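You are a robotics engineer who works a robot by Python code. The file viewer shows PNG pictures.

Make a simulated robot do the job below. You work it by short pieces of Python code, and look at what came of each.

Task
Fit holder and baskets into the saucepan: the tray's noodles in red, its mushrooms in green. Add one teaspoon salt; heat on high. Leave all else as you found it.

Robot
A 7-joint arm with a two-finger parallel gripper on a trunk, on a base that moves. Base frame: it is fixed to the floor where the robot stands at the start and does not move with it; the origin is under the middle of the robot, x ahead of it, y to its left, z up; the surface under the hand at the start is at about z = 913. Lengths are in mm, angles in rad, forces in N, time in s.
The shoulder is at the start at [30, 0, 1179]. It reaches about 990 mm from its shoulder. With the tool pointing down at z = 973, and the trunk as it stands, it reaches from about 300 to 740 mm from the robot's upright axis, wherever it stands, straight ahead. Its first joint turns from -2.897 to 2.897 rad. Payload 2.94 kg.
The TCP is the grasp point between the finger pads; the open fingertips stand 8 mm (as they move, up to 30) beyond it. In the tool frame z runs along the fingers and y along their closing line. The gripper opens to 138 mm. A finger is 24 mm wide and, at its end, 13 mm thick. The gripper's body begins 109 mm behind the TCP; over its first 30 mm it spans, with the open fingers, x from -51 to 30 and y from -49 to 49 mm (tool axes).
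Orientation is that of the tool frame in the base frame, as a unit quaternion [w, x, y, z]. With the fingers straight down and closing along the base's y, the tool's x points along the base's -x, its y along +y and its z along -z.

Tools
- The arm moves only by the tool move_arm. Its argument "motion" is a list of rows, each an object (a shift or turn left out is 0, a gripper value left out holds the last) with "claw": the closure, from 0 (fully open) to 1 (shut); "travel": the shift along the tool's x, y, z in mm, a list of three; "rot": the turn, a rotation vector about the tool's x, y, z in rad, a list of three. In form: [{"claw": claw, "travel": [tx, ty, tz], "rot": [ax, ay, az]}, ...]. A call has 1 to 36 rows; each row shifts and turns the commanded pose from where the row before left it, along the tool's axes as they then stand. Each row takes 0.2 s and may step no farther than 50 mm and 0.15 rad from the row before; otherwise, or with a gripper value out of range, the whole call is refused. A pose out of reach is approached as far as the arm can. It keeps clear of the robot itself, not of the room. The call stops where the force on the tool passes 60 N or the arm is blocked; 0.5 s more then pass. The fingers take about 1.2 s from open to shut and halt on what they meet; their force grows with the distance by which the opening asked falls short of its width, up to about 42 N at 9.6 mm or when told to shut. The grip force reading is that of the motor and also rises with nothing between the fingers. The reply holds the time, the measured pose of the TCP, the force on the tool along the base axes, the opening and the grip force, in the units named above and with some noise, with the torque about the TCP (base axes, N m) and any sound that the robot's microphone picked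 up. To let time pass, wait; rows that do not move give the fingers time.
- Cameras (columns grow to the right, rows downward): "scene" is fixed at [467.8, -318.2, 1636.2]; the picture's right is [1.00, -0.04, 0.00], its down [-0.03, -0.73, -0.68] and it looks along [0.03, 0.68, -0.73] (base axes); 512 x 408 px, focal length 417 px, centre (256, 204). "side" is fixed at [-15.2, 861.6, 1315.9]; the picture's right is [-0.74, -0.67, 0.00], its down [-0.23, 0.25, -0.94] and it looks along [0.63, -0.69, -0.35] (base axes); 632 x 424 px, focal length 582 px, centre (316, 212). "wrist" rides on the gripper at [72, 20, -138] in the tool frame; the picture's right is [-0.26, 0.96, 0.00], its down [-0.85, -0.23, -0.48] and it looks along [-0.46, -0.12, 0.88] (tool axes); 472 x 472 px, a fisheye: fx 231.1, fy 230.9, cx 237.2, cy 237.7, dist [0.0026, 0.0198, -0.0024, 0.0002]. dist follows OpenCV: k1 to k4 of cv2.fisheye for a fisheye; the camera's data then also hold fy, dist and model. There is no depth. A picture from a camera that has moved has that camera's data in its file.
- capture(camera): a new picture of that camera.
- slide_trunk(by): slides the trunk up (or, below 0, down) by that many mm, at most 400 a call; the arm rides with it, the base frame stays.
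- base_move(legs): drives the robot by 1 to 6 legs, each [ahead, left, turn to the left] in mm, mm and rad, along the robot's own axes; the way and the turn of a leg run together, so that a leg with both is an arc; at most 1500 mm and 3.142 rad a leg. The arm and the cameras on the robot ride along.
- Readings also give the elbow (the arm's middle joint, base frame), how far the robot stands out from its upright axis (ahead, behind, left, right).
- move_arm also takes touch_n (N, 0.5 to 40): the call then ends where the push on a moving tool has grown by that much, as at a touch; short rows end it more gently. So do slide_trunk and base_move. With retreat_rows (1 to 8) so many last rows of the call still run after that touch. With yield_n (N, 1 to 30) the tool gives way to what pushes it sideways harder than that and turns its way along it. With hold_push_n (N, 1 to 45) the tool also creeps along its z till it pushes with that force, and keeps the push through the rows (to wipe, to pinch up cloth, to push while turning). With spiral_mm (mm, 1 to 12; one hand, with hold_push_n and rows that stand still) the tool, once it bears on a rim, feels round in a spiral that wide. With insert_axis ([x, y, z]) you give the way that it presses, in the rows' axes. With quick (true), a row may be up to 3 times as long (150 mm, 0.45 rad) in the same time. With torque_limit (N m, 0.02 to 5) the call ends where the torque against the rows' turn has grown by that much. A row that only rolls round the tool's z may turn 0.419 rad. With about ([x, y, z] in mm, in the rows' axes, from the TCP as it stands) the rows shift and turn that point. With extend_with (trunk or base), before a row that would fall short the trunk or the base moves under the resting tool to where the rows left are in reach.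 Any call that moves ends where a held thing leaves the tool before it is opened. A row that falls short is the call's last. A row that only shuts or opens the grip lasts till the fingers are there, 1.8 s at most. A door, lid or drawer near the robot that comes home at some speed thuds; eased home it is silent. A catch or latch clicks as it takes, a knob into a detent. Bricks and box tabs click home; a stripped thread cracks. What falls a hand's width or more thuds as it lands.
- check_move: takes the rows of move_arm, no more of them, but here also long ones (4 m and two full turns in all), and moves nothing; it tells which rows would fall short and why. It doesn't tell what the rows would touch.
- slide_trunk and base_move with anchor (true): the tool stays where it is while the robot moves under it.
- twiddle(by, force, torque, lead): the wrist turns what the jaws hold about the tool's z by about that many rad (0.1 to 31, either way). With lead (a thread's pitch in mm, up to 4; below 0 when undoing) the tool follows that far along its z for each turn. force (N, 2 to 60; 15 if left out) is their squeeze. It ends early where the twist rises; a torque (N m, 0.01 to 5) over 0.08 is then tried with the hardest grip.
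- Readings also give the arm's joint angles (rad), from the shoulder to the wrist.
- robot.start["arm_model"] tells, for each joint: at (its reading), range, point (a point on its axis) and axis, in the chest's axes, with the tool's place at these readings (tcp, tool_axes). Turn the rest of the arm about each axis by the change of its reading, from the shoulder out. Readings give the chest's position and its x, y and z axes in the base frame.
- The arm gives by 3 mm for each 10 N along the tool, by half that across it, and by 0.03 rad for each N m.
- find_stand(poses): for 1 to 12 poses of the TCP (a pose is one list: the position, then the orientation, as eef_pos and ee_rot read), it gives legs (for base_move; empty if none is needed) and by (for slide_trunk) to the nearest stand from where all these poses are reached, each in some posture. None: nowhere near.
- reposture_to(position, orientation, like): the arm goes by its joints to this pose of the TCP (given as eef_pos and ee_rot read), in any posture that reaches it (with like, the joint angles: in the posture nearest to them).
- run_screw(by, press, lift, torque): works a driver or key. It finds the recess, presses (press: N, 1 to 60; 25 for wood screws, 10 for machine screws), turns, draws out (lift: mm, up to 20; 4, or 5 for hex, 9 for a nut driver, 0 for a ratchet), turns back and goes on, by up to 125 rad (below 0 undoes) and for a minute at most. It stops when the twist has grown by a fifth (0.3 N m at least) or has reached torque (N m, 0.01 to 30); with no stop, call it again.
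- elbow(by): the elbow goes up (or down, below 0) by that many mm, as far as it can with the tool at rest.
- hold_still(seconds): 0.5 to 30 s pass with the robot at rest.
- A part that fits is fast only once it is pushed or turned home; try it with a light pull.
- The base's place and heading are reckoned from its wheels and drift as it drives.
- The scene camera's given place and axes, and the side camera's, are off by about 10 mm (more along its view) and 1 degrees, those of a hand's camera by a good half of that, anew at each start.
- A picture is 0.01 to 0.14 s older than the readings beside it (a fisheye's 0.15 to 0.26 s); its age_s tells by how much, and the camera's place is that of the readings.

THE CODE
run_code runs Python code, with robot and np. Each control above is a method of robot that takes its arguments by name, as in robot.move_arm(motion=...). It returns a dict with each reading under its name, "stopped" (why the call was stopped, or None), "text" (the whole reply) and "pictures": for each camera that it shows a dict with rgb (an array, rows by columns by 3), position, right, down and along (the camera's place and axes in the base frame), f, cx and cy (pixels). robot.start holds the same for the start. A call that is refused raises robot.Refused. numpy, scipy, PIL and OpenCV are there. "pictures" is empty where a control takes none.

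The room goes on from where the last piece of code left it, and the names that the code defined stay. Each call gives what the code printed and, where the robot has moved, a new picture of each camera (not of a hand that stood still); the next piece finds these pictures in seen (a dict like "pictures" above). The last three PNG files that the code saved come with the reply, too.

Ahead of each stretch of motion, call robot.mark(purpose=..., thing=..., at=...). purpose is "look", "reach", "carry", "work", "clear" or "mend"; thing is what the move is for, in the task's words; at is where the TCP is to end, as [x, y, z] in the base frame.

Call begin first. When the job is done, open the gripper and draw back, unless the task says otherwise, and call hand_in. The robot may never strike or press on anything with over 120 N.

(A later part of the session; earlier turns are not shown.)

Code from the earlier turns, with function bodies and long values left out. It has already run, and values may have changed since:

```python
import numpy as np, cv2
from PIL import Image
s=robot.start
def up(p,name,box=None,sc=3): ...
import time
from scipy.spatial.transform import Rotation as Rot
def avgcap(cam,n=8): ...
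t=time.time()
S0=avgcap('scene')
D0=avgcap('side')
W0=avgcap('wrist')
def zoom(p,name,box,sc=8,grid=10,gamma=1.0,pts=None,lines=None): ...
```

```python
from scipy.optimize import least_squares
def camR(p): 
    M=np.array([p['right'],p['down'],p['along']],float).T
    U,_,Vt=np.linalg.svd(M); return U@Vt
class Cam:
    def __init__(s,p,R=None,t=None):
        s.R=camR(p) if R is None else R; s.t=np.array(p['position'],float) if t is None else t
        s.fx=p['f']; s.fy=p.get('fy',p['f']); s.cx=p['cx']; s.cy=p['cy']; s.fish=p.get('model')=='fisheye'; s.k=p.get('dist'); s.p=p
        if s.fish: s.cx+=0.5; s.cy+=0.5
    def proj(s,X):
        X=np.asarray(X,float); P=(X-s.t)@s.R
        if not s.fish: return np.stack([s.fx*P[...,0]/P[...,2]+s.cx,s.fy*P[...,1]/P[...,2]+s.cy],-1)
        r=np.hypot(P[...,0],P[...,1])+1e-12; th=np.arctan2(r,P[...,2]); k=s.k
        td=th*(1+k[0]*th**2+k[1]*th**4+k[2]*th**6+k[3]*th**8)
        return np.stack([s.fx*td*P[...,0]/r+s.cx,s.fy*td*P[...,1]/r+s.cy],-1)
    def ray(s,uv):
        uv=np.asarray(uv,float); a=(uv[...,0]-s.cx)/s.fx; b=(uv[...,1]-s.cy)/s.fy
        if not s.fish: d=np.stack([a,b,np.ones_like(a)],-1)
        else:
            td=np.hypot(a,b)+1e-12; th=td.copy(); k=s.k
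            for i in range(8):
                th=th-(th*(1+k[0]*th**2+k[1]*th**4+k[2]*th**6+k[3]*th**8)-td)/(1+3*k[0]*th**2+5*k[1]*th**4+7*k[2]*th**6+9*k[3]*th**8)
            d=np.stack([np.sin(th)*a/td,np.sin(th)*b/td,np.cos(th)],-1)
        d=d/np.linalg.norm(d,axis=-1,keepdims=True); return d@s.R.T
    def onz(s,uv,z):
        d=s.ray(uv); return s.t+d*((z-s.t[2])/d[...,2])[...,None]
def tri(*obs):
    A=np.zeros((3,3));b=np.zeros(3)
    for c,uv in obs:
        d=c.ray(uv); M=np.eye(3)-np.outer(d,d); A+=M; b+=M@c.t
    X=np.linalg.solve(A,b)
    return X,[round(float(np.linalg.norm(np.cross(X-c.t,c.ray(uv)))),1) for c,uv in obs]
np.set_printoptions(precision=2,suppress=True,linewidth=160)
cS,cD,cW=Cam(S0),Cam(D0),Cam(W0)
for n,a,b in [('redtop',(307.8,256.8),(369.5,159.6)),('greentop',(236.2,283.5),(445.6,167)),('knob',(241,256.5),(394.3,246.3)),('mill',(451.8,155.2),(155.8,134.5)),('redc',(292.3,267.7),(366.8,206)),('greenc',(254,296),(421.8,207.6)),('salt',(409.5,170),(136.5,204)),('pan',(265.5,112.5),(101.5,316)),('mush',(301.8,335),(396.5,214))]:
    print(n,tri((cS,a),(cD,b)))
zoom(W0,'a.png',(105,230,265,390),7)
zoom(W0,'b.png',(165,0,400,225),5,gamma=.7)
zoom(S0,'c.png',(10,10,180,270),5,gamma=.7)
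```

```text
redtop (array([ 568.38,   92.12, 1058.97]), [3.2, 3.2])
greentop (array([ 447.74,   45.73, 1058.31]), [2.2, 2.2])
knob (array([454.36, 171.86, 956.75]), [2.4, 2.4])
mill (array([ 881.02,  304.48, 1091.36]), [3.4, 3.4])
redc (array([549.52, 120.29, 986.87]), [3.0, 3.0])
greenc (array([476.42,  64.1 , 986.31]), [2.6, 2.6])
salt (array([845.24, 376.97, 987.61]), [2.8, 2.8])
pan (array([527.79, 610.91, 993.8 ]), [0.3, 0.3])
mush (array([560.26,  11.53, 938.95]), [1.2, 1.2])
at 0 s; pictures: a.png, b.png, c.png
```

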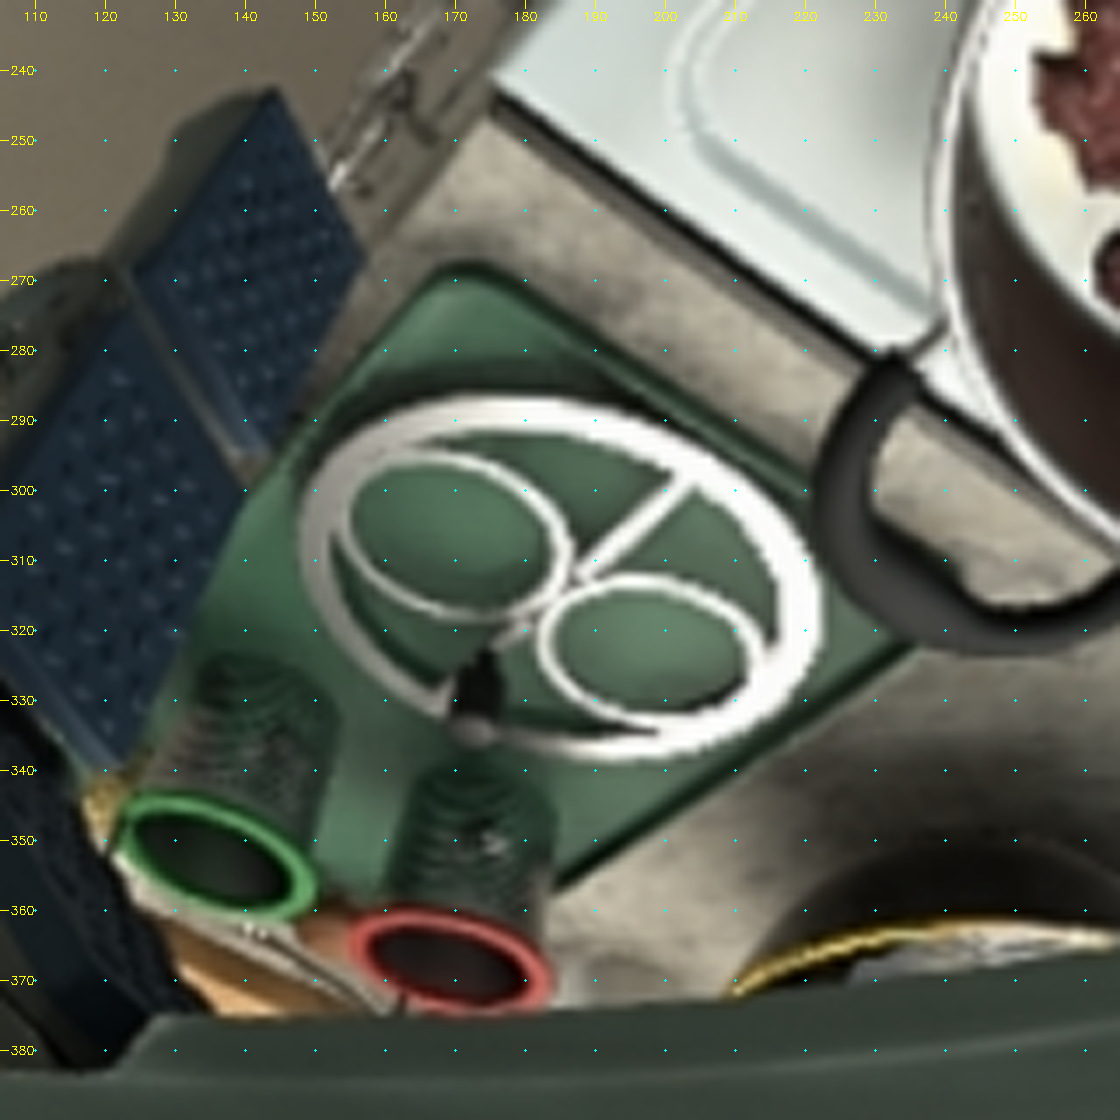

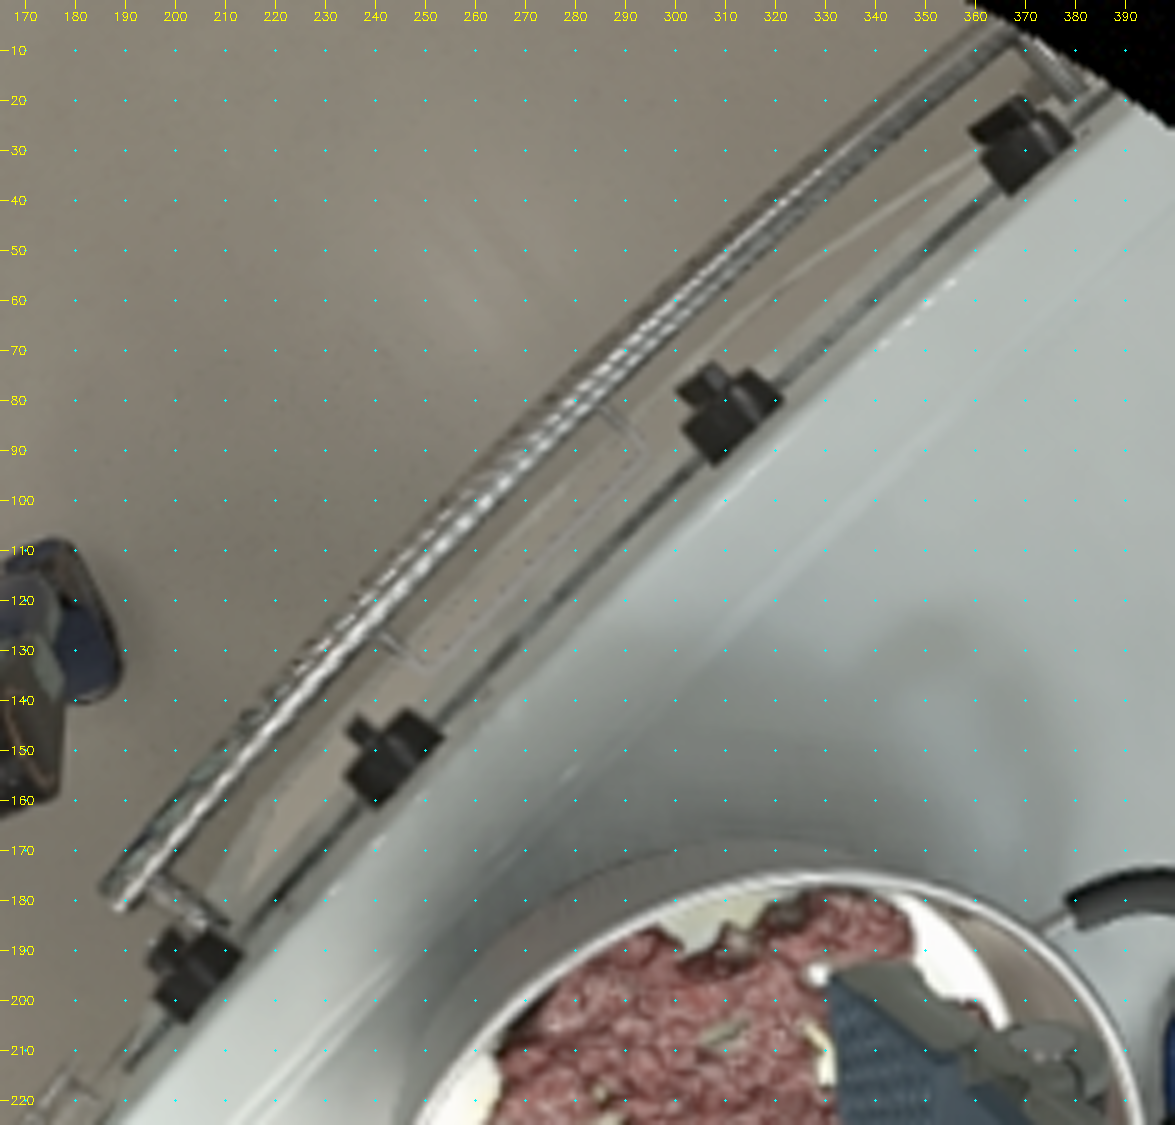

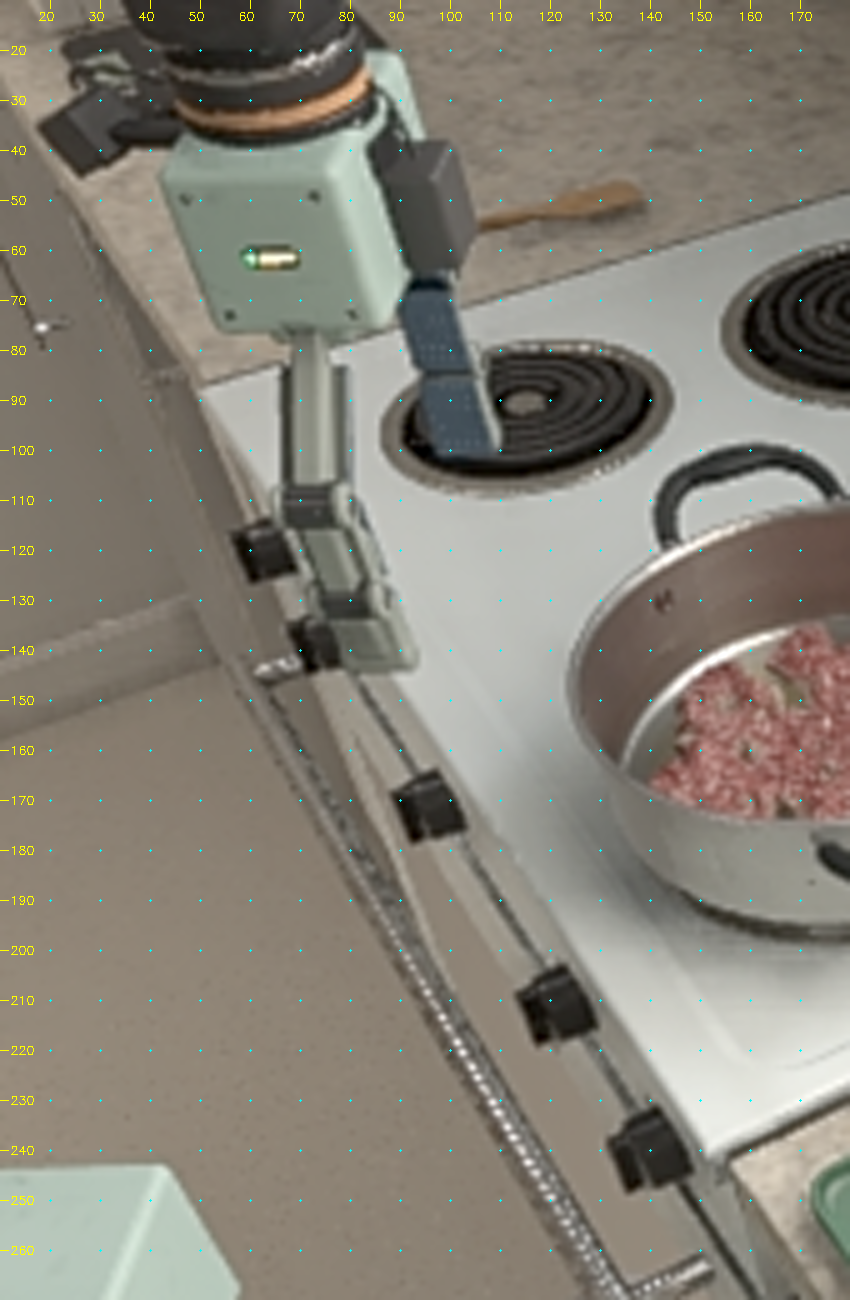

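```python
P0=np.array(s['eef_pos']);
def Rq(q): return Rot.from_quat([q[1],q[2],q[3],q[0]]).as_matrix()
def qR(R):
    q=Rot.from_matrix(R).as_quat(); return [float(q[3]),float(q[0]),float(q[1]),float(q[2])]
R0=Rq(s['ee_rot'])
tips=np.array([[x,y,8] for y in(-69.1,69.1) for x in (-12,12)])
tw=P0+tips@R0.T
print(tw,cS.proj(tw),cD.proj(tw),cW.proj(tw))
zoom(D0,'a.png',(440,130,610,380),5,gamma=.7,pts=cD.proj(tw))
zoom(W0,'b.png',(220,160,450,380),6,gamma=.7,pts=cW.proj(tw))
zoom(S0,'c.png',(80,80,250,255),7,gamma=.8,pts=cS.proj(tw))
print(R0.T@(cW.t-P0), R0.T@cW.R)
```

```text
[[ 180.4  328.5 1130.8]
 [ 156.4  328.5 1130.8]
 [ 180.4  466.7 1130.8]
 [ 156.4  466.7 1130.8]] [[ 94.26 141.82]
 [ 81.68 142.12]
 [108.83 101.44]
 [ 97.58 101.67]] [[541.03 204.03]
 [566.39 209.81]
 [470.03 246.83]
 [498.41 255.31]] [[159.19 267.33]
 [146.5  242.36]
 [332.28 226.93]
 [329.44 196.86]]
[  73.4   19.8 -137.8] [[-0.26 -0.85 -0.46]
 [ 0.96 -0.23 -0.12]
 [-0.   -0.48  0.88]]
at 0 s; pictures: a.png, b.png, c.png
```

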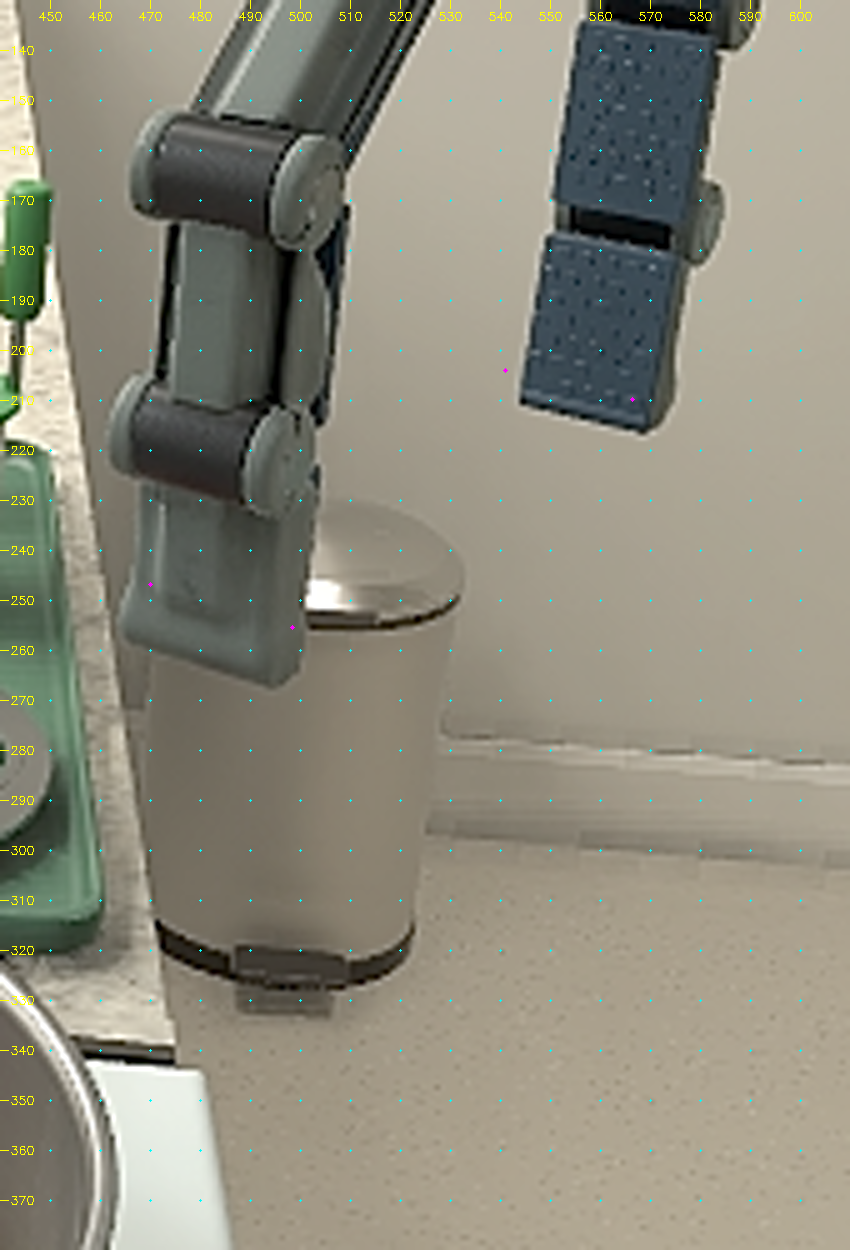

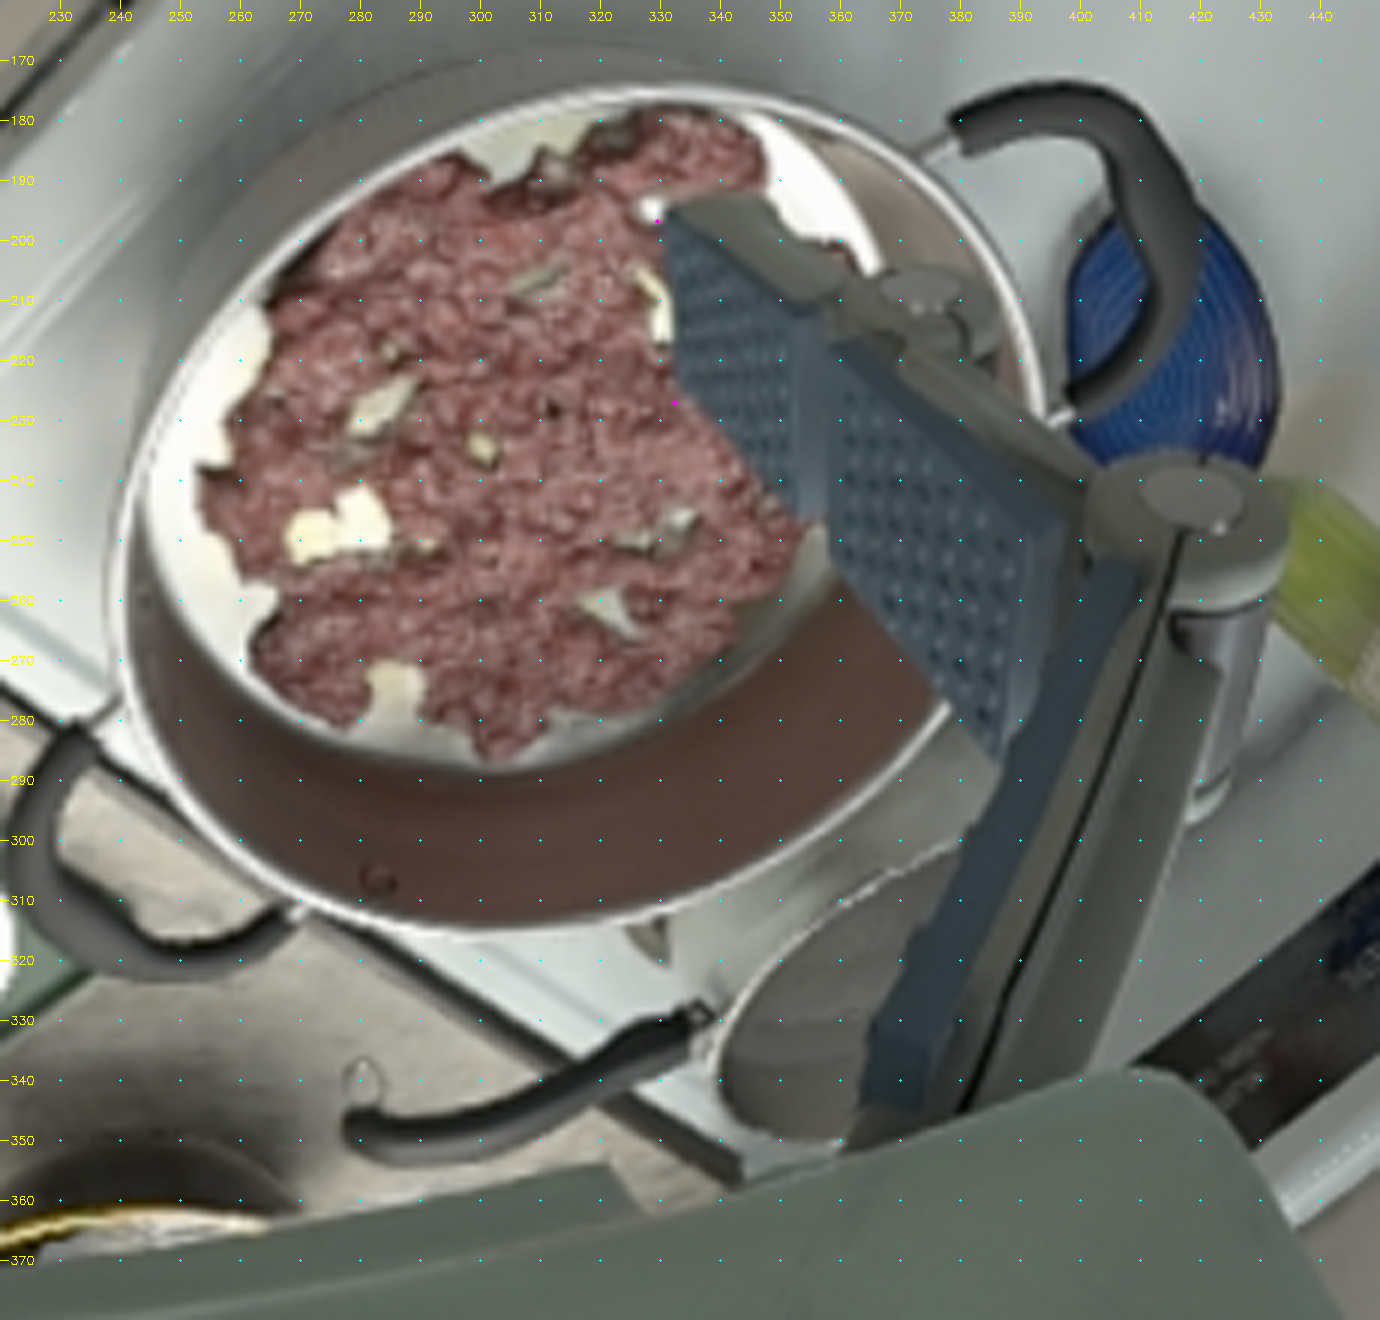

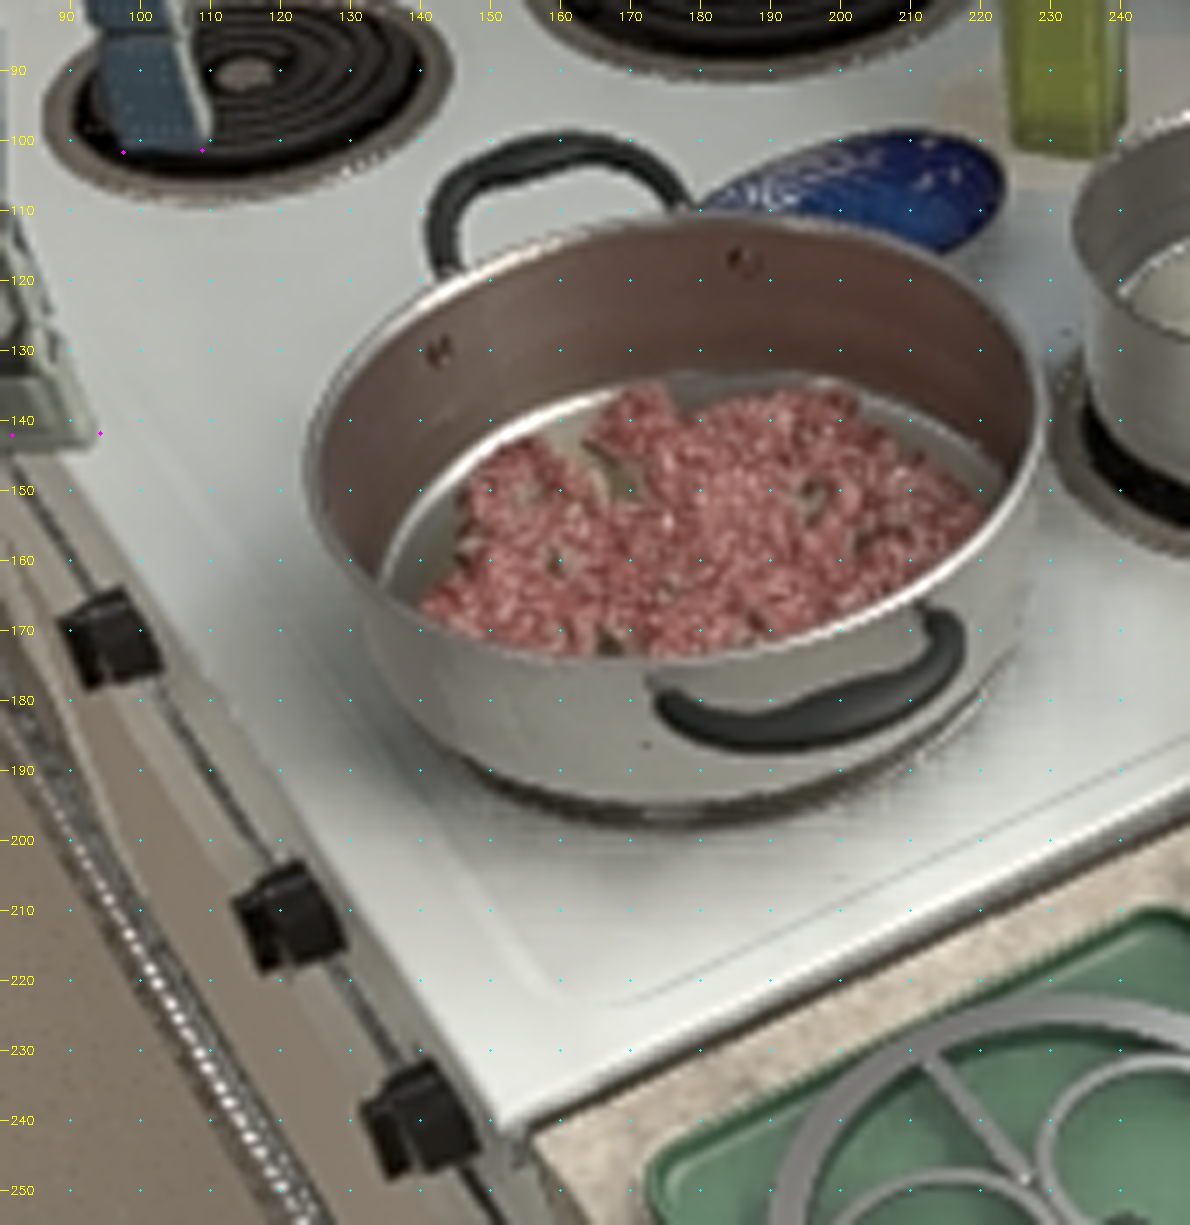

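```python
views={'S':S0,'D':D0,'W0':W0}
PT={}  # name -> list of (view,uv,sigma)
CI={}  # name -> list of (view,[uv..],sigma)
FIX=[] # (view,X,uv,sigma)
HAND=[] # (tool point, uv, sigma)
def pt(n,v,uv,sg=0.6): PT.setdefault(n,[]).append((v,np.array(uv,float),sg))
def ci(n,v,uvs,sg=0.7): CI.setdefault(n,[]).append((v,np.array(uvs,float),sg))
pt('redtop','S',(307.8,256.8));pt('redtop','D',(369.5,159.6))
pt('greentop','S',(236.2,283.5));pt('greentop','D',(445.6,167))
pt('knob','S',(241,256.5));pt('knob','D',(394.3,246.3));pt('knob','W0',(172.8,334.3))
pt('mill','S',(451.8,155.2));pt('mill','D',(155.8,134.5))
pt('redc','S',(292.3,267.7));pt('redc','D',(366.8,206));pt('redc','W0',(169.4,367.8))
pt('greenc','S',(254,296));pt('greenc','D',(421.8,207.6));pt('greenc','W0',(135.7,352.6))
pt('stovec','S',(151.8,241.5),1);pt('stovec','D',(480.5,344.3),1);pt('stovec','W0',(175,240.7),1)
pt('counterc','S',(155.8,242.7),1);pt('counterc','D',(474.5,339),1);pt('counterc','W0',(174.8,246.8),1)
pt('rivet','D',(309.5,299));pt('rivet','W0',(283,307))
pt('hring','D',(263.7,268.5));pt('hring','W0',(280.7,341),1)
pt('saltc','S',(409.5,170));pt('saltc','D',(136.5,204))
ci('pot','S',[(124.3,147),(142.8,121.3),(160,114.2),(185,111.2),(228.8,138),(222,154.3),(207,165),(193,170.8),(167,174.3)])
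ci('pot','W0',[(239.5,260),(290,183.5),(330,175.3),(360,181.5),(380,197),(392,225),(377.5,278.5),(350,300.5),(300,315),(270,309),(250,294)])
ci('pot','D',[(197,362),(210,330),(285,291),(335,288),(430,318),(462,367),(205,393),(230,415)],1)
ci('pan','S',[(233.5,112),(251,96),(256,94.5),(277,95.4),(298,112.5),(288.5,125.7),(278,129.5),(270,130.6),(250,128.3)])
ci('pan','D',[(17.5,328),(30,306),(60,288.3),(90,279.5),(125,276),(160,280),(178,290),(184.7,303),(178,319.5),(150,339.5),(120,350),(80,356.2),(50,354.5),(25,342.5)])
ci('pan','W0',[(339.6,337),(345,322.5),(361,310.5),(350,350)])
HAND+= [(tips[0],(157.2,267),1.),(tips[1],(144.2,242.8),1.),(tips[2],(332.8,225.5),1.5),(tips[3],(330.3,195.7),1.)]
FIX+=[('S',tw[2],(108.3,101.2),1.),('S',tw[3],(97,101.5),1.),('D',tw[0],(544,210.8),1.5),('D',tw[1],(569.3,216.7),1.5)]
ZPRI={'stovec':(913,2.)}
C0={'pot':[290,480,1000,130],'pan':[528,611,994,80]}
Rc_tool=R0.T@cW.R; tc_tool=np.array([72.5,19.7,-138.])
CAL={'S':np.zeros(6),'D':np.zeros(6),'W':np.zeros(6)}; VN={}
def kind(p): return 'W' if p.get('model')=='fisheye' else ('S' if p['cx']==256 else 'D')
def mk(p,cal=None,extra=None):
    c=Cam(p); d=(cal or CAL)[kind(p)]
    if extra is not None: d=d+extra
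    c.t=c.t+c.R@d[:3]; c.R=c.R@Rot.from_rotvec(d[3:]).as_matrix(); return c
def circ(c,n=60):
    a=np.linspace(0,2*np.pi,n,endpoint=False); return np.stack([c[0]+c[3]*np.cos(a),c[1]+c[3]*np.sin(a),c[2]+0*a],1)
def cres(cam,c,uv):
    X=cam.onz(uv,c[2]); a=np.arctan2(X[:,1]-c[1],X[:,0]-c[0])
    f=lambda a: cam.proj(np.stack([c[0]+c[3]*np.cos(a),c[1]+c[3]*np.sin(a),c[2]+0*a],1))
    for it in range(2):
        p=f(a); t=(f(a+1e-4)-p)/1e-4; a=a+np.clip(((uv-p)*t).sum(1)/(t*t).sum(1),-.2,.2)
    p=f(a); t=(f(a+1e-4)-p); t/=np.linalg.norm(t,axis=1,keepdims=True)
    return (uv-p)[:,0]*t[:,1]-(uv-p)[:,1]*t[:,0]
SOL={}
def BA(verbose=True):
    pn=list(PT);cn=list(CI);wn=[v for v in views if v[0]=='W']
    x=[CAL['S'],CAL['D'],CAL['W']]+[VN.get(v,np.zeros(6)) for v in wn]
    for n in pn: x.append(SOL[n] if n in SOL else tri(*[(mk(views[v]),uv) for v,uv,_ in PT[n]])[0])
    for n in cn: x.append(SOL[n] if n in SOL else np.array(C0[n],float))
    x0=np.concatenate(x)
    def unpack(x):
        cal={'S':x[:6],'D':x[6:12],'W':x[12:18]};i=18;vn={};so={}
        for v in wn: vn[v]=x[i:i+6];i+=6
        for n in pn: so[n]=x[i:i+3];i+=3
        for n in cn: so[n]=x[i:i+4];i+=4
        return cal,vn,so
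    def f(x,rep=False):
        cal,vn,so=unpack(x); r=[]
        cams={v:mk(p,cal,vn.get(v)) for v,p in views.items()}
        r+= [cal['S']/[7,7,12,.012,.012,.012],cal['D']/[7,7,12,.012,.012,.012],cal['W']/[4,4,6,.007,.007,.007]]
        for v in wn: r.append(vn[v]/[.4,.4,.4,.001,.001,.001])
        for n in pn:
            for v,uv,sg in PT[n]:
                e=(cams[v].proj(so[n])-uv); r.append(e/sg)
                if rep and np.abs(e/sg).max()>1.8: print('  pt',n,v,e)
        for n in cn:
            for v,uv,sg in CI[n]:
                e=cres(cams[v],so[n],uv); r.append(e/sg)
                if rep: print('  ci',n,v,len(e),round(e.mean(),2),round(e.std(),2))
        for v,X,uv,sg in FIX:
            e=cams[v].proj(X)-uv; r.append(e/sg)
            if rep: print('  fix',v,e)
        ch=Cam(W0,Rc_tool@Rot.from_rotvec(cal['W'][3:]).as_matrix(),tc_tool+Rc_tool@cal['W'][:3])
        for X,uv,sg in HAND:
            e=ch.proj(X)-uv; r.append(e/sg)
            if rep: print('  hand',e)
        for n,(z,sg) in ZPRI.items(): r.append([(so[n][2]-z)/sg])
        for a,b,sg in ZEQ: r.append([(so[a][2]-so[b][2])/sg])
        return np.concatenate(r)
    xs=np.ones_like(x0)
    for i in range(3+len(wn)): xs[6*i+3:6*i+6]=.002
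    o=least_squares(f,x0,x_scale=xs,loss='soft_l1',f_scale=2,max_nfev=30)
    cal,vn,so=unpack(o.x); CAL.update(cal);VN.update(vn);SOL.update(so)
    sd=np.sqrt(np.diag(np.linalg.pinv(o.jac.T@o.jac))); cs,_,ss=unpack(sd)
    if verbose:
        f(o.x,True)
        for k in cal: print(k,cal[k][:3],np.degrees(cal[k][3:]),'sd',cs[k][:3],np.degrees(cs[k][3:]))
        for n in so: print(n,so[n],ss[n])
ZEQ=[('redtop','greentop',.3),('redc','greenc',.3)]
BA()
```

```text
ci pot S 9 0.26 0.5
  ci pot W0 11 0.01 0.76
  ci pot D 8 -0.28 0.73
  ci pan S 9 -0.03 0.19
  ci pan D 14 -0.05 0.34
  ci pan W0 4 0.25 0.82
  fix S [ 0.39 -0.44]
  fix S [ 0.4  -0.45]
  fix D [-0.06 -0.31]
  fix D [0.46 0.03]
  hand [0.27 0.62]
  hand [ 0.25 -0.44]
  hand [-0.19  0.32]
  hand [-0.7  -0.42]
S [3.75 7.82 9.21] [ 0.43 -0.39  0.18] sd [4.41 4.03 6.36] [0.25 0.24 0.24]
D [ 2.53 -5.23  8.99] [-0.07 -0.16 -0.44] sd [2.87 1.98 3.49] [0.18 0.25 0.18]
W [ 0.2  -0.32  2.15] [0.07 0.12 0.27] sd [0.97 0.81 0.96] [0.23 0.26 0.21]
redtop [ 567.94   91.04 1061.57] [3.32 3.12 1.69]
greentop [ 449.47   44.   1061.6 ] [2.72 3.16 1.68]
knob [454.6  169.91 961.22] [2.6  2.52 1.92]
mill [ 876.35  304.06 1090.19] [5.26 3.35 2.48]
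redc [548.77 119.15 990.59] [3.21 2.93 1.87]
greenc [476.93  62.94 990.6 ] [2.86 3.08 1.86]
stovec [260.09 254.04 912.98] [1.68 2.08 1.66]
counterc [270.66 249.5  914.14] [1.83 2.26 2.33]
rivet [398.23 418.09 990.5 ] [2.35 1.65 1.93]
hring [497.15 399.18 990.18] [3.77 2.7  2.52]
saltc [839.69 375.64 988.31] [5.09 3.19 2.65]
pot [ 304.08  491.79 1001.28  124.13] [1.49 1.31 1.49 0.84]
pan [ 525.15  602.61 1002.11   83.59] [2.97 2.3  1.87 0.66]
at 0 s; pictures: none, as the robot has not moved
```

```python
ci('hold','S',[(189.3,260),(195,238.5),(210,226),(231,221.8),(255,227.7),(268,241),(272,254),(268,269.5),(260,277.5),(230,288.8),(210,285),(195,274.5)])
ci('hold','W0',[(147.5,306),(153,294.5),(165,288.3),(181,286.3),(200,290.5),(215,302),(222.7,318),(217,331),(195,338.5),(160,328.8),(151,318)])
ci('hold','D',[(450.3,282),(440,266.5),(420,258),(385,254),(360,257.5),(340,265.5),(440,297),(420,304.7)])
C0['hold']=[440,190,925,85]
ci('h1','S',[(197,262),(203,251.8),(215,248),(227,251.5),(232.3,261),(227,272.5),(214,276.8),(202,273)])
ci('h1','W0',[(154.8,303),(165,295),(178,299),(186,309),(174,318),(161,313)])
ci('h1','D',[(410,268),(430,272),(422,291.5),(434,290.2)])
C0['h1']=[410,175,925,32]
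ci('h2','S',[(229.2,245),(235,235.2),(247,231.5),(258,235),(263.3,245),(258,255),(249,258.3),(233,253.5)])
ci('h2','W0',[(182.7,322),(187,315),(196,313),(207,316.5),(213,325),(199,333.5),(187,329)])
ci('h2','D',[(345,281.5),(355,285),(370,286.3),(385,283)])
C0['h2']=[470,215,925,32]
ZEQ.append(('h1','h2',.2))
BA()
cS,cD,cW=mk(S0),mk(D0),mk(W0)
def size(c,X,px): return px*((X-c.t)@c.R[:,2])/c.fx
print('knob d',size(cD,SOL['knob'],11.3),'h',size(cD,SOL['knob'],14.5)/np.cos(.4))
print('handle d',size(cD,SOL['redtop'],8.7),'len',size(cD,SOL['redtop'],25)/np.cos(.26))
print('rim od,id, body',size(cD,SOL['redc'],np.array([44,35,37.5])),size(cS,SOL['redc'],np.array([41,32])))
for n,uv,z in [('noodle',(276.2,354),938),('m1',(301.8,337),938),('m2',(327.7,330.5),938),('bowl',(392.7,334.7),922),('hend',(349.3,378.3),916),('white',(375,275),975),('trayA',(172,250),925),('trayB',(246,209),925),('trayC',(359,329),925),('trayD',(276,394),925),('stoveL',(50.5,87),913),('stoveBR',(362,140),913),('panh',(261.5,166),1020),('oil',(231,100),913),('bowlc',(333,205),990),('jar',(448.5,253),1010)]:
    X=cS.onz(np.array(uv),z); print(n,X,size(cS,X,1))
```

```text
ci pot S 9 0.26 0.48
  ci pot W0 11 0.01 0.76
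  ci pot D 8 -0.29 0.74
  ci pan S 9 -0.02 0.17
  ci pan D 14 -0.07 0.36
  ci pan W0 4 0.25 0.84
  ci hold S 12 -0.07 0.39
  ci hold W0 11 -0.11 0.4
  ci hold D 8 0.16 0.62
  ci h1 S 8 -0.06 0.21
  ci h1 W0 6 0.33 0.3
  ci h1 D 4 -0.41 0.58
  ci h2 S 8 0.03 0.17
  ci h2 W0 7 0.11 0.45
  ci h2 D 4 -0.25 0.37
  fix S [ 0.39 -0.51]
  fix S [ 0.39 -0.54]
  fix D [-0.16 -0.35]
  fix D [ 0.35 -0.05]
  hand [0.26 0.62]
  hand [ 0.26 -0.46]
  hand [-0.27  0.25]
  hand [-0.77 -0.46]
S [3.17 8.28 9.47] [ 0.49 -0.33  0.08] sd [4.32 3.88 6.09] [0.23 0.23 0.23]
D [ 2.9  -4.74  8.66] [ 0.   -0.2  -0.38] sd [2.8  1.84 3.44] [0.16 0.25 0.17]
W [-0.07 -0.17  2.07] [0.11 0.2  0.28] sd [0.94 0.77 0.96] [0.21 0.24 0.21]
redtop [ 568.1    91.13 1062.1 ] [3.29 3.05 1.59]
greentop [ 449.7    43.94 1062.13] [2.69 3.09 1.58]
knob [454.8  170.17 961.48] [2.57 2.48 1.87]
mill [ 876.22  304.4  1091.33] [5.18 3.28 2.28]
redc [548.97 119.44 990.9 ] [3.18 2.87 1.78]
greenc [477.15  63.19 990.89] [2.83 3.02 1.78]
stovec [260.33 254.24 913.01] [1.65 2.06 1.65]
counterc [270.88 249.73 914.22] [1.79 2.24 2.33]
rivet [398.05 418.46 990.97] [2.33 1.63 1.9 ]
hring [496.91 399.61 990.83] [3.74 2.68 2.46]
saltc [839.7  375.99 989.44] [5.01 3.12 2.47]
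pot [ 304.08  492.03 1001.5   124.13] [1.47 1.29 1.47 0.84]
pan [ 525.03  602.87 1002.7    83.63] [2.92 2.26 1.78 0.65]
hold [432.61 203.98 928.9   85.59] [2.35 2.17 1.87 0.66]
h1 [400.86 183.04 928.31  35.8 ] [2.22 2.25 1.84 0.5 ]
h2 [466.   224.31 928.32  35.94] [2.55 2.19 1.85 0.51]
knob d 17.262931894876466 h 24.05003568801873
handle d 14.66299032506359 len 43.600441460557164
rim od,id, body [73.62 58.56 62.74] [74.88 58.45]
noodle [511.97 -17.92 938.  ] 1.6898868207608482
m1 [558.52  10.77 938.  ] 1.7394967085587008
m2 [605.35  21.14 938.  ] 1.7588651407686864
bowl [723.1   16.74 922.  ] 1.785118517767542
hend [632.66 -54.53 916.  ] 1.6735313619984986
white [701.9  108.57 975.  ] 1.8434917776432687
trayA [309.93 219.28 925.  ] 2.0943448326096648
trayB [466.95 330.24 925.  ] 2.285074715363785
trayC [664.47  28.34 925.  ] 1.7962223483446087
trayD [507.91 -78.39 925.  ] 1.6124803429356036
stoveL [-152.46  901.75  913.  ] 3.2195735965975536
stoveBR [789.86 587.08 913.  ] 2.745506496317992
panh [ 503.67  368.89 1020.  ] 2.1853896849631465
oil [428.99 801.14 913.  ] 3.0814966696406647
bowlc [649.1  274.15 990.  ] 2.0881888821886023
jar [ 833.87  127.62 1010.  ] 1.8204047395515115
at 0 s; pictures: none, as the robot has not moved
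```

```python
def stretch(p,box,lo,hi,sc):
    a=p['f32'] if 'f32' in p else p['rgb'].astype(np.float32)
    a=a[box[1]:box[3],box[0]:box[2]]
    a=cv2.resize(a,None,fx=sc,fy=sc,interpolation=cv2.INTER_LANCZOS4)
    return (np.clip((a-lo)/(hi-lo),0,1)*255).astype(np.uint8)
Image.fromarray(np.hstack([stretch(S0,(348,256,398,310),225,256,14),stretch(S0,(348,256,398,310),90,210,14)])).save('a.png')
Image.fromarray(np.hstack([stretch(D0,(280,184,350,234),215,256,11),stretch(D0,(280,184,350,234),60,230,11)])).save('b.png')
```

```text
at 0 s; pictures: a.png, b.png
```

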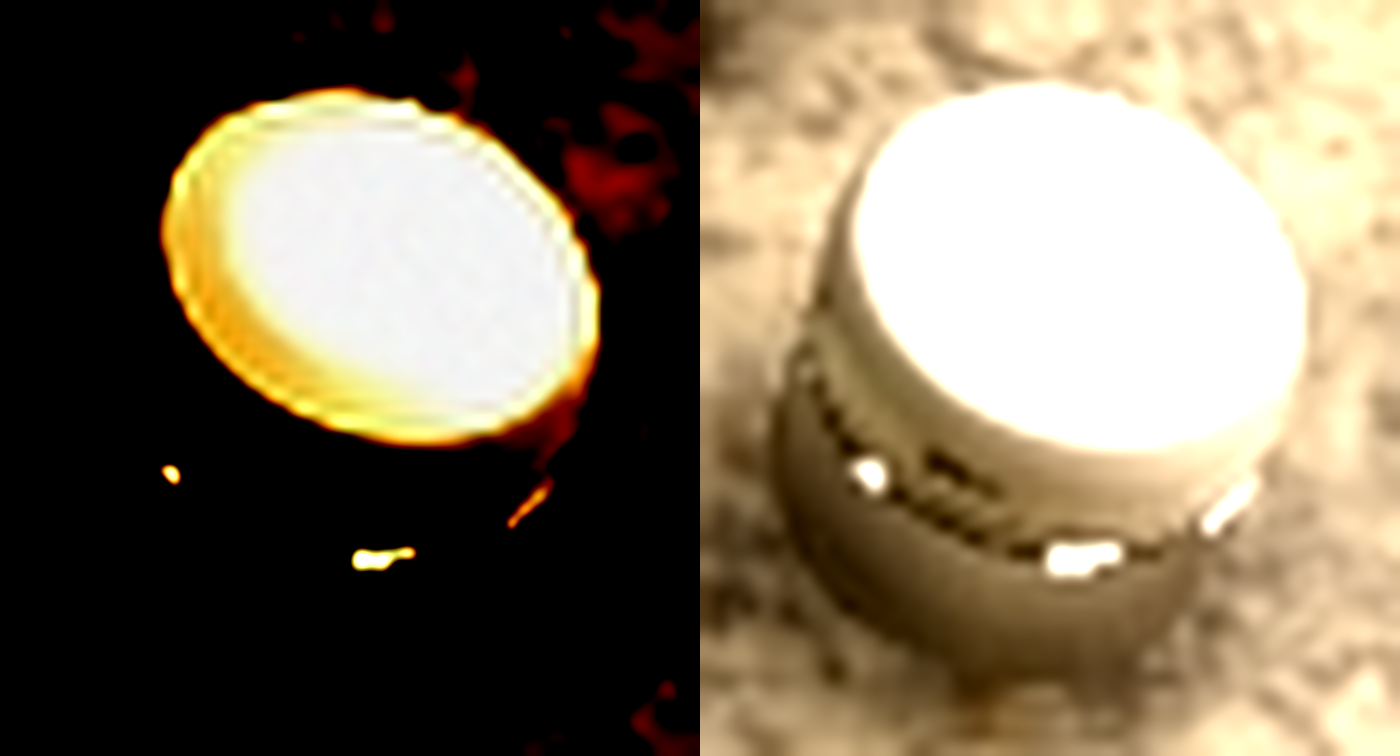

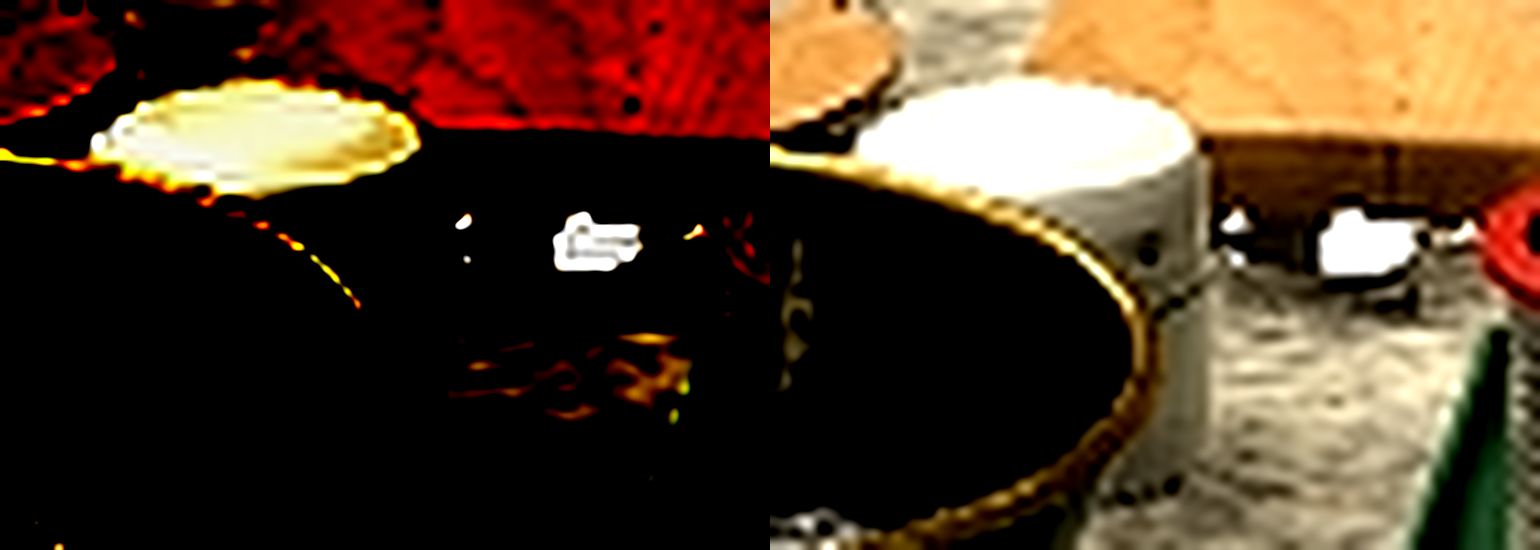

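```python
from scipy.spatial.transform import Slerp
UP=np.array([0,0,1.])
def fw(psi): a=np.radians(psi); return np.array([np.cos(a),np.sin(a),0])
def RT(psi,tilt):
    t=np.radians(tilt); z=np.sin(t)*fw(psi)-np.cos(t)*UP; y=fw(psi+90); return np.array([np.cross(y,z),y,z]).T
def pose(g,psi,tilt,off=20):
    R=RT(psi,tilt); return np.array(g,float)-off*R[:,2],R
ST={'r':s}
def cur(): r=ST['r']; return np.array(r['eef_pos'],float),Rq(r['ee_rot'])
def interp(A,B,u): return A[0]+(B[0]-A[0])*u, A[1]@Rot.from_rotvec(Rot.from_matrix(A[1].T@B[1]).as_rotvec()*u).as_matrix()
def ang(Ra,Rb): return np.linalg.norm(Rot.from_matrix(Ra.T@Rb).as_rotvec())
def dense(W,rad):
    out=[W[0]]; last=W[0]
    L=[max(np.linalg.norm(W[i+1][0]-W[i][0]),200*ang(W[i][1],W[i+1][1]),1e-6) for i in range(len(W)-1)]
    for i in range(1,len(W)):
        if i<len(W)-1:
            r=rad[i-1] if hasattr(rad,'__len__') else rad
            a=interp(W[i],W[i-1],min(r/L[i-1],.5)); b=interp(W[i],W[i+1],min(r/L[i],.5))
            out+=[interp(last,a,u) for u in np.linspace(0,1,12)[1:]]
            out+=[interp(interp(a,W[i],u),interp(W[i],b,u),u) for u in np.linspace(0,1,12)[1:]]; last=b
        else: out+=[interp(last,W[i],u) for u in np.linspace(0,1,12)[1:]]
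    return out
def plan(wps,v=44,w=.13,rad=50,start=None,ramp=2.5):
    D=dense([start or cur()]+list(wps),rad)
    ds=[max(np.linalg.norm(D[i+1][0]-D[i][0])/v,ang(D[i][1],D[i+1][1])/w,1e-9) for i in range(len(D)-1)]
    S=np.r_[0,np.cumsum(ds)]; T=S[-1]
    n=int(np.ceil(T+ramp if T>ramp else 2*np.sqrt(T*ramp))); n=max(n,1)
    k=np.arange(n)+.5; sp=np.minimum(1,np.minimum(k,n-k)/max(ramp,1e-3)); sv=np.cumsum(sp)/sp.sum()*T
    out=[D[0]]
    for x in sv:
        i=min(max(np.searchsorted(S,x)-1,0),len(D)-2); out.append(interp(D[i],D[i+1],min(1,(x-S[i])/(S[i+1]-S[i]))))
    return out
def rows_of(path,claw=None):
    rows=[]
    for i,(A,B) in enumerate(zip(path[:-1],path[1:])):
        r={'travel':[float(x) for x in A[1].T@(B[0]-A[0])],'rot':[float(x) for x in Rot.from_matrix(A[1].T@B[1]).as_rotvec()]}
        c=claw(i,len(path)-1) if callable(claw) else claw
        if c is not None: r['claw']=float(c)
        rows.append(r)
    return rows
def brief(r):
    print({k:r.get(k) for k in ['stopped','clock','eef_pos','force','moment','width','grasp_force','joint angles','trunk travel left (down, up)']})
    known=('clock','eef_pos','ee_rot','force:','moment','width','grasp_force','joint angles','elbow','trunk travel','robot x','stands out','chest')
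    ex=[l for l in r['text'].split('\n') if not l.startswith(known)]
    if ex: print('  EXTRA',ex)
def run(rows,**kw):
    for i in range(0,len(rows),36):
        r=robot.move_arm(motion=rows[i:i+36],**kw); ST['r']=r
        if r['stopped']: break
    brief(r); return r
def go(wps,claw=None,v=44,w=.13,rad=50,ramp=2.5,tail=0,**kw):
    p=plan(wps,v,w,rad,ramp=ramp); r=run(rows_of(p,claw)+[{'travel':[0,0,0]}]*tail,**kw)
    c=cur(); print('  rows',len(p)-1,'err',c[0]-wps[-1][0],round(np.degrees(ang(c[1],wps[-1][1])),2)); return r
def check(wps):
    r=robot.check_move(motion=rows_of([cur()]+list(wps))); print(r['text']); return r
AM=s['arm_model']
def fk(q):
    R=np.eye(3);t=np.zeros(3);pts=[]
    for i in range(7):
        a=np.array(AM['axis'][i]);p=np.array(AM['point'][i]); pts.append(R@p+t)
        Ri=Rot.from_rotvec(a/np.linalg.norm(a)*(q[i]-AM['at'][i])).as_matrix()
        t=R@(p-Ri@p)+t; R=R@Ri
    return R@np.array(AM['tcp'])+t,R@np.array(AM['tool_axes']).T,np.array(pts)
print('pot handle',tri((cS,(193,184)),(cD,(368,268.5)),(cW,(231,312))))
print('pan handle top',tri((cS,(262,157)),(cD,(250,249))))
K=SOL['knob']-[0,0,11]
pre=pose(K-55*RT(-18,32)[:,2]+[0,0,10],-18,32)
KP=SOL['pan'][:3]+40.4*fw(29.5)+[0,0,25]
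check([pre,pose(K,-18,32),pose(K+[0,0,125],-18,32),pose(KP+[0,0,50],68,32),pose(KP,68,32)])
print(pre[0])
```

```text
pot handle (array([ 364.44,  335.6 , 1009.08]), [10.1, 11.2, 2.1])
pan handle top (array([ 508.63,  408.15, 1015.3 ]), [3.1, 3.1])
every row is in reach
[ 417.    182.45 1024.08]
at 0 s; pictures: scene, wrist, side
```

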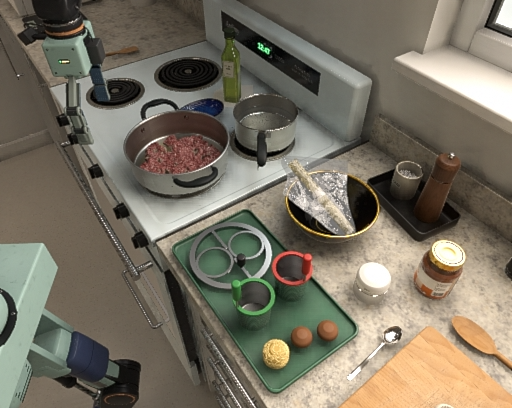

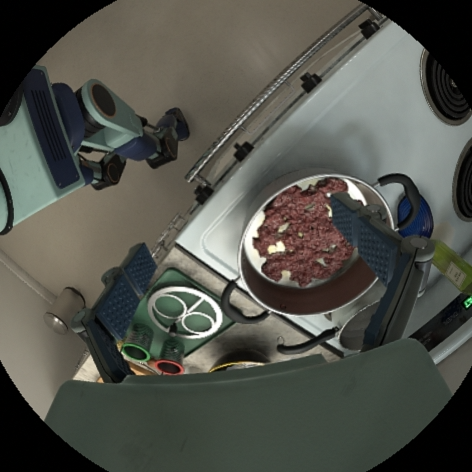

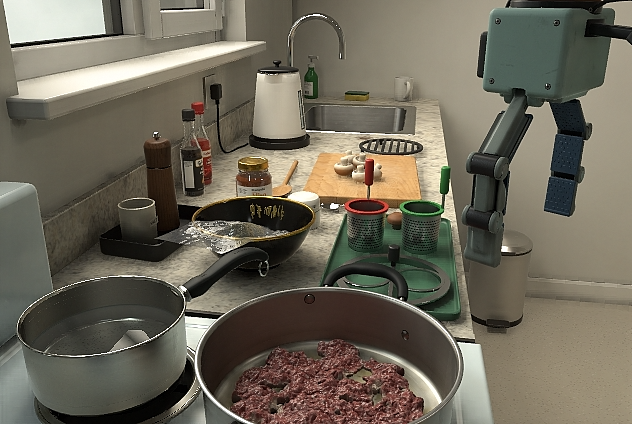

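```python
def L(x): return [round(float(v),1) for v in x]
robot.mark(purpose='reach',thing='holder',at=L(pose(K,-18,32)[0]))
r=go([(np.array([340,225,1105.]),RT(-14,25)),pre],claw=0.65,rad=80,tail=1)
W1=avgcap('wrist',5); views['W1']=W1; c1=mk(W1)
def over(c,names): return np.vstack([c.proj(circ(SOL[n],40)) if len(SOL[n])==4 else c.proj(SOL[n])[None] for n in names])
zoom(W1,'a.png',(0,0,472,400),3,grid=20,gamma=.8,pts=over(c1,SOL))
```

```text
{'stopped': None, 'clock': 3.5, 'eef_pos': [416.5, 183.7, 1024.2], 'force': [0.4, -0.4, 0.5], 'moment': [-0.02, 0.01, 0.01], 'width': 47.7, 'grasp_force': 0.1, 'joint angles': [0.188, 0.386, 1.042, 2.323, -1.316, 0.853, 2.14], 'trunk travel left (down, up)': [-399.0, 54.0]}
  EXTRA ["joints allow a turn about the tool's z of: [0.873, -5.061]"]
  rows 11 err [-0.5   1.25  0.12] 0.16
at 4 s; pictures: scene, wrist, side, a.png
```

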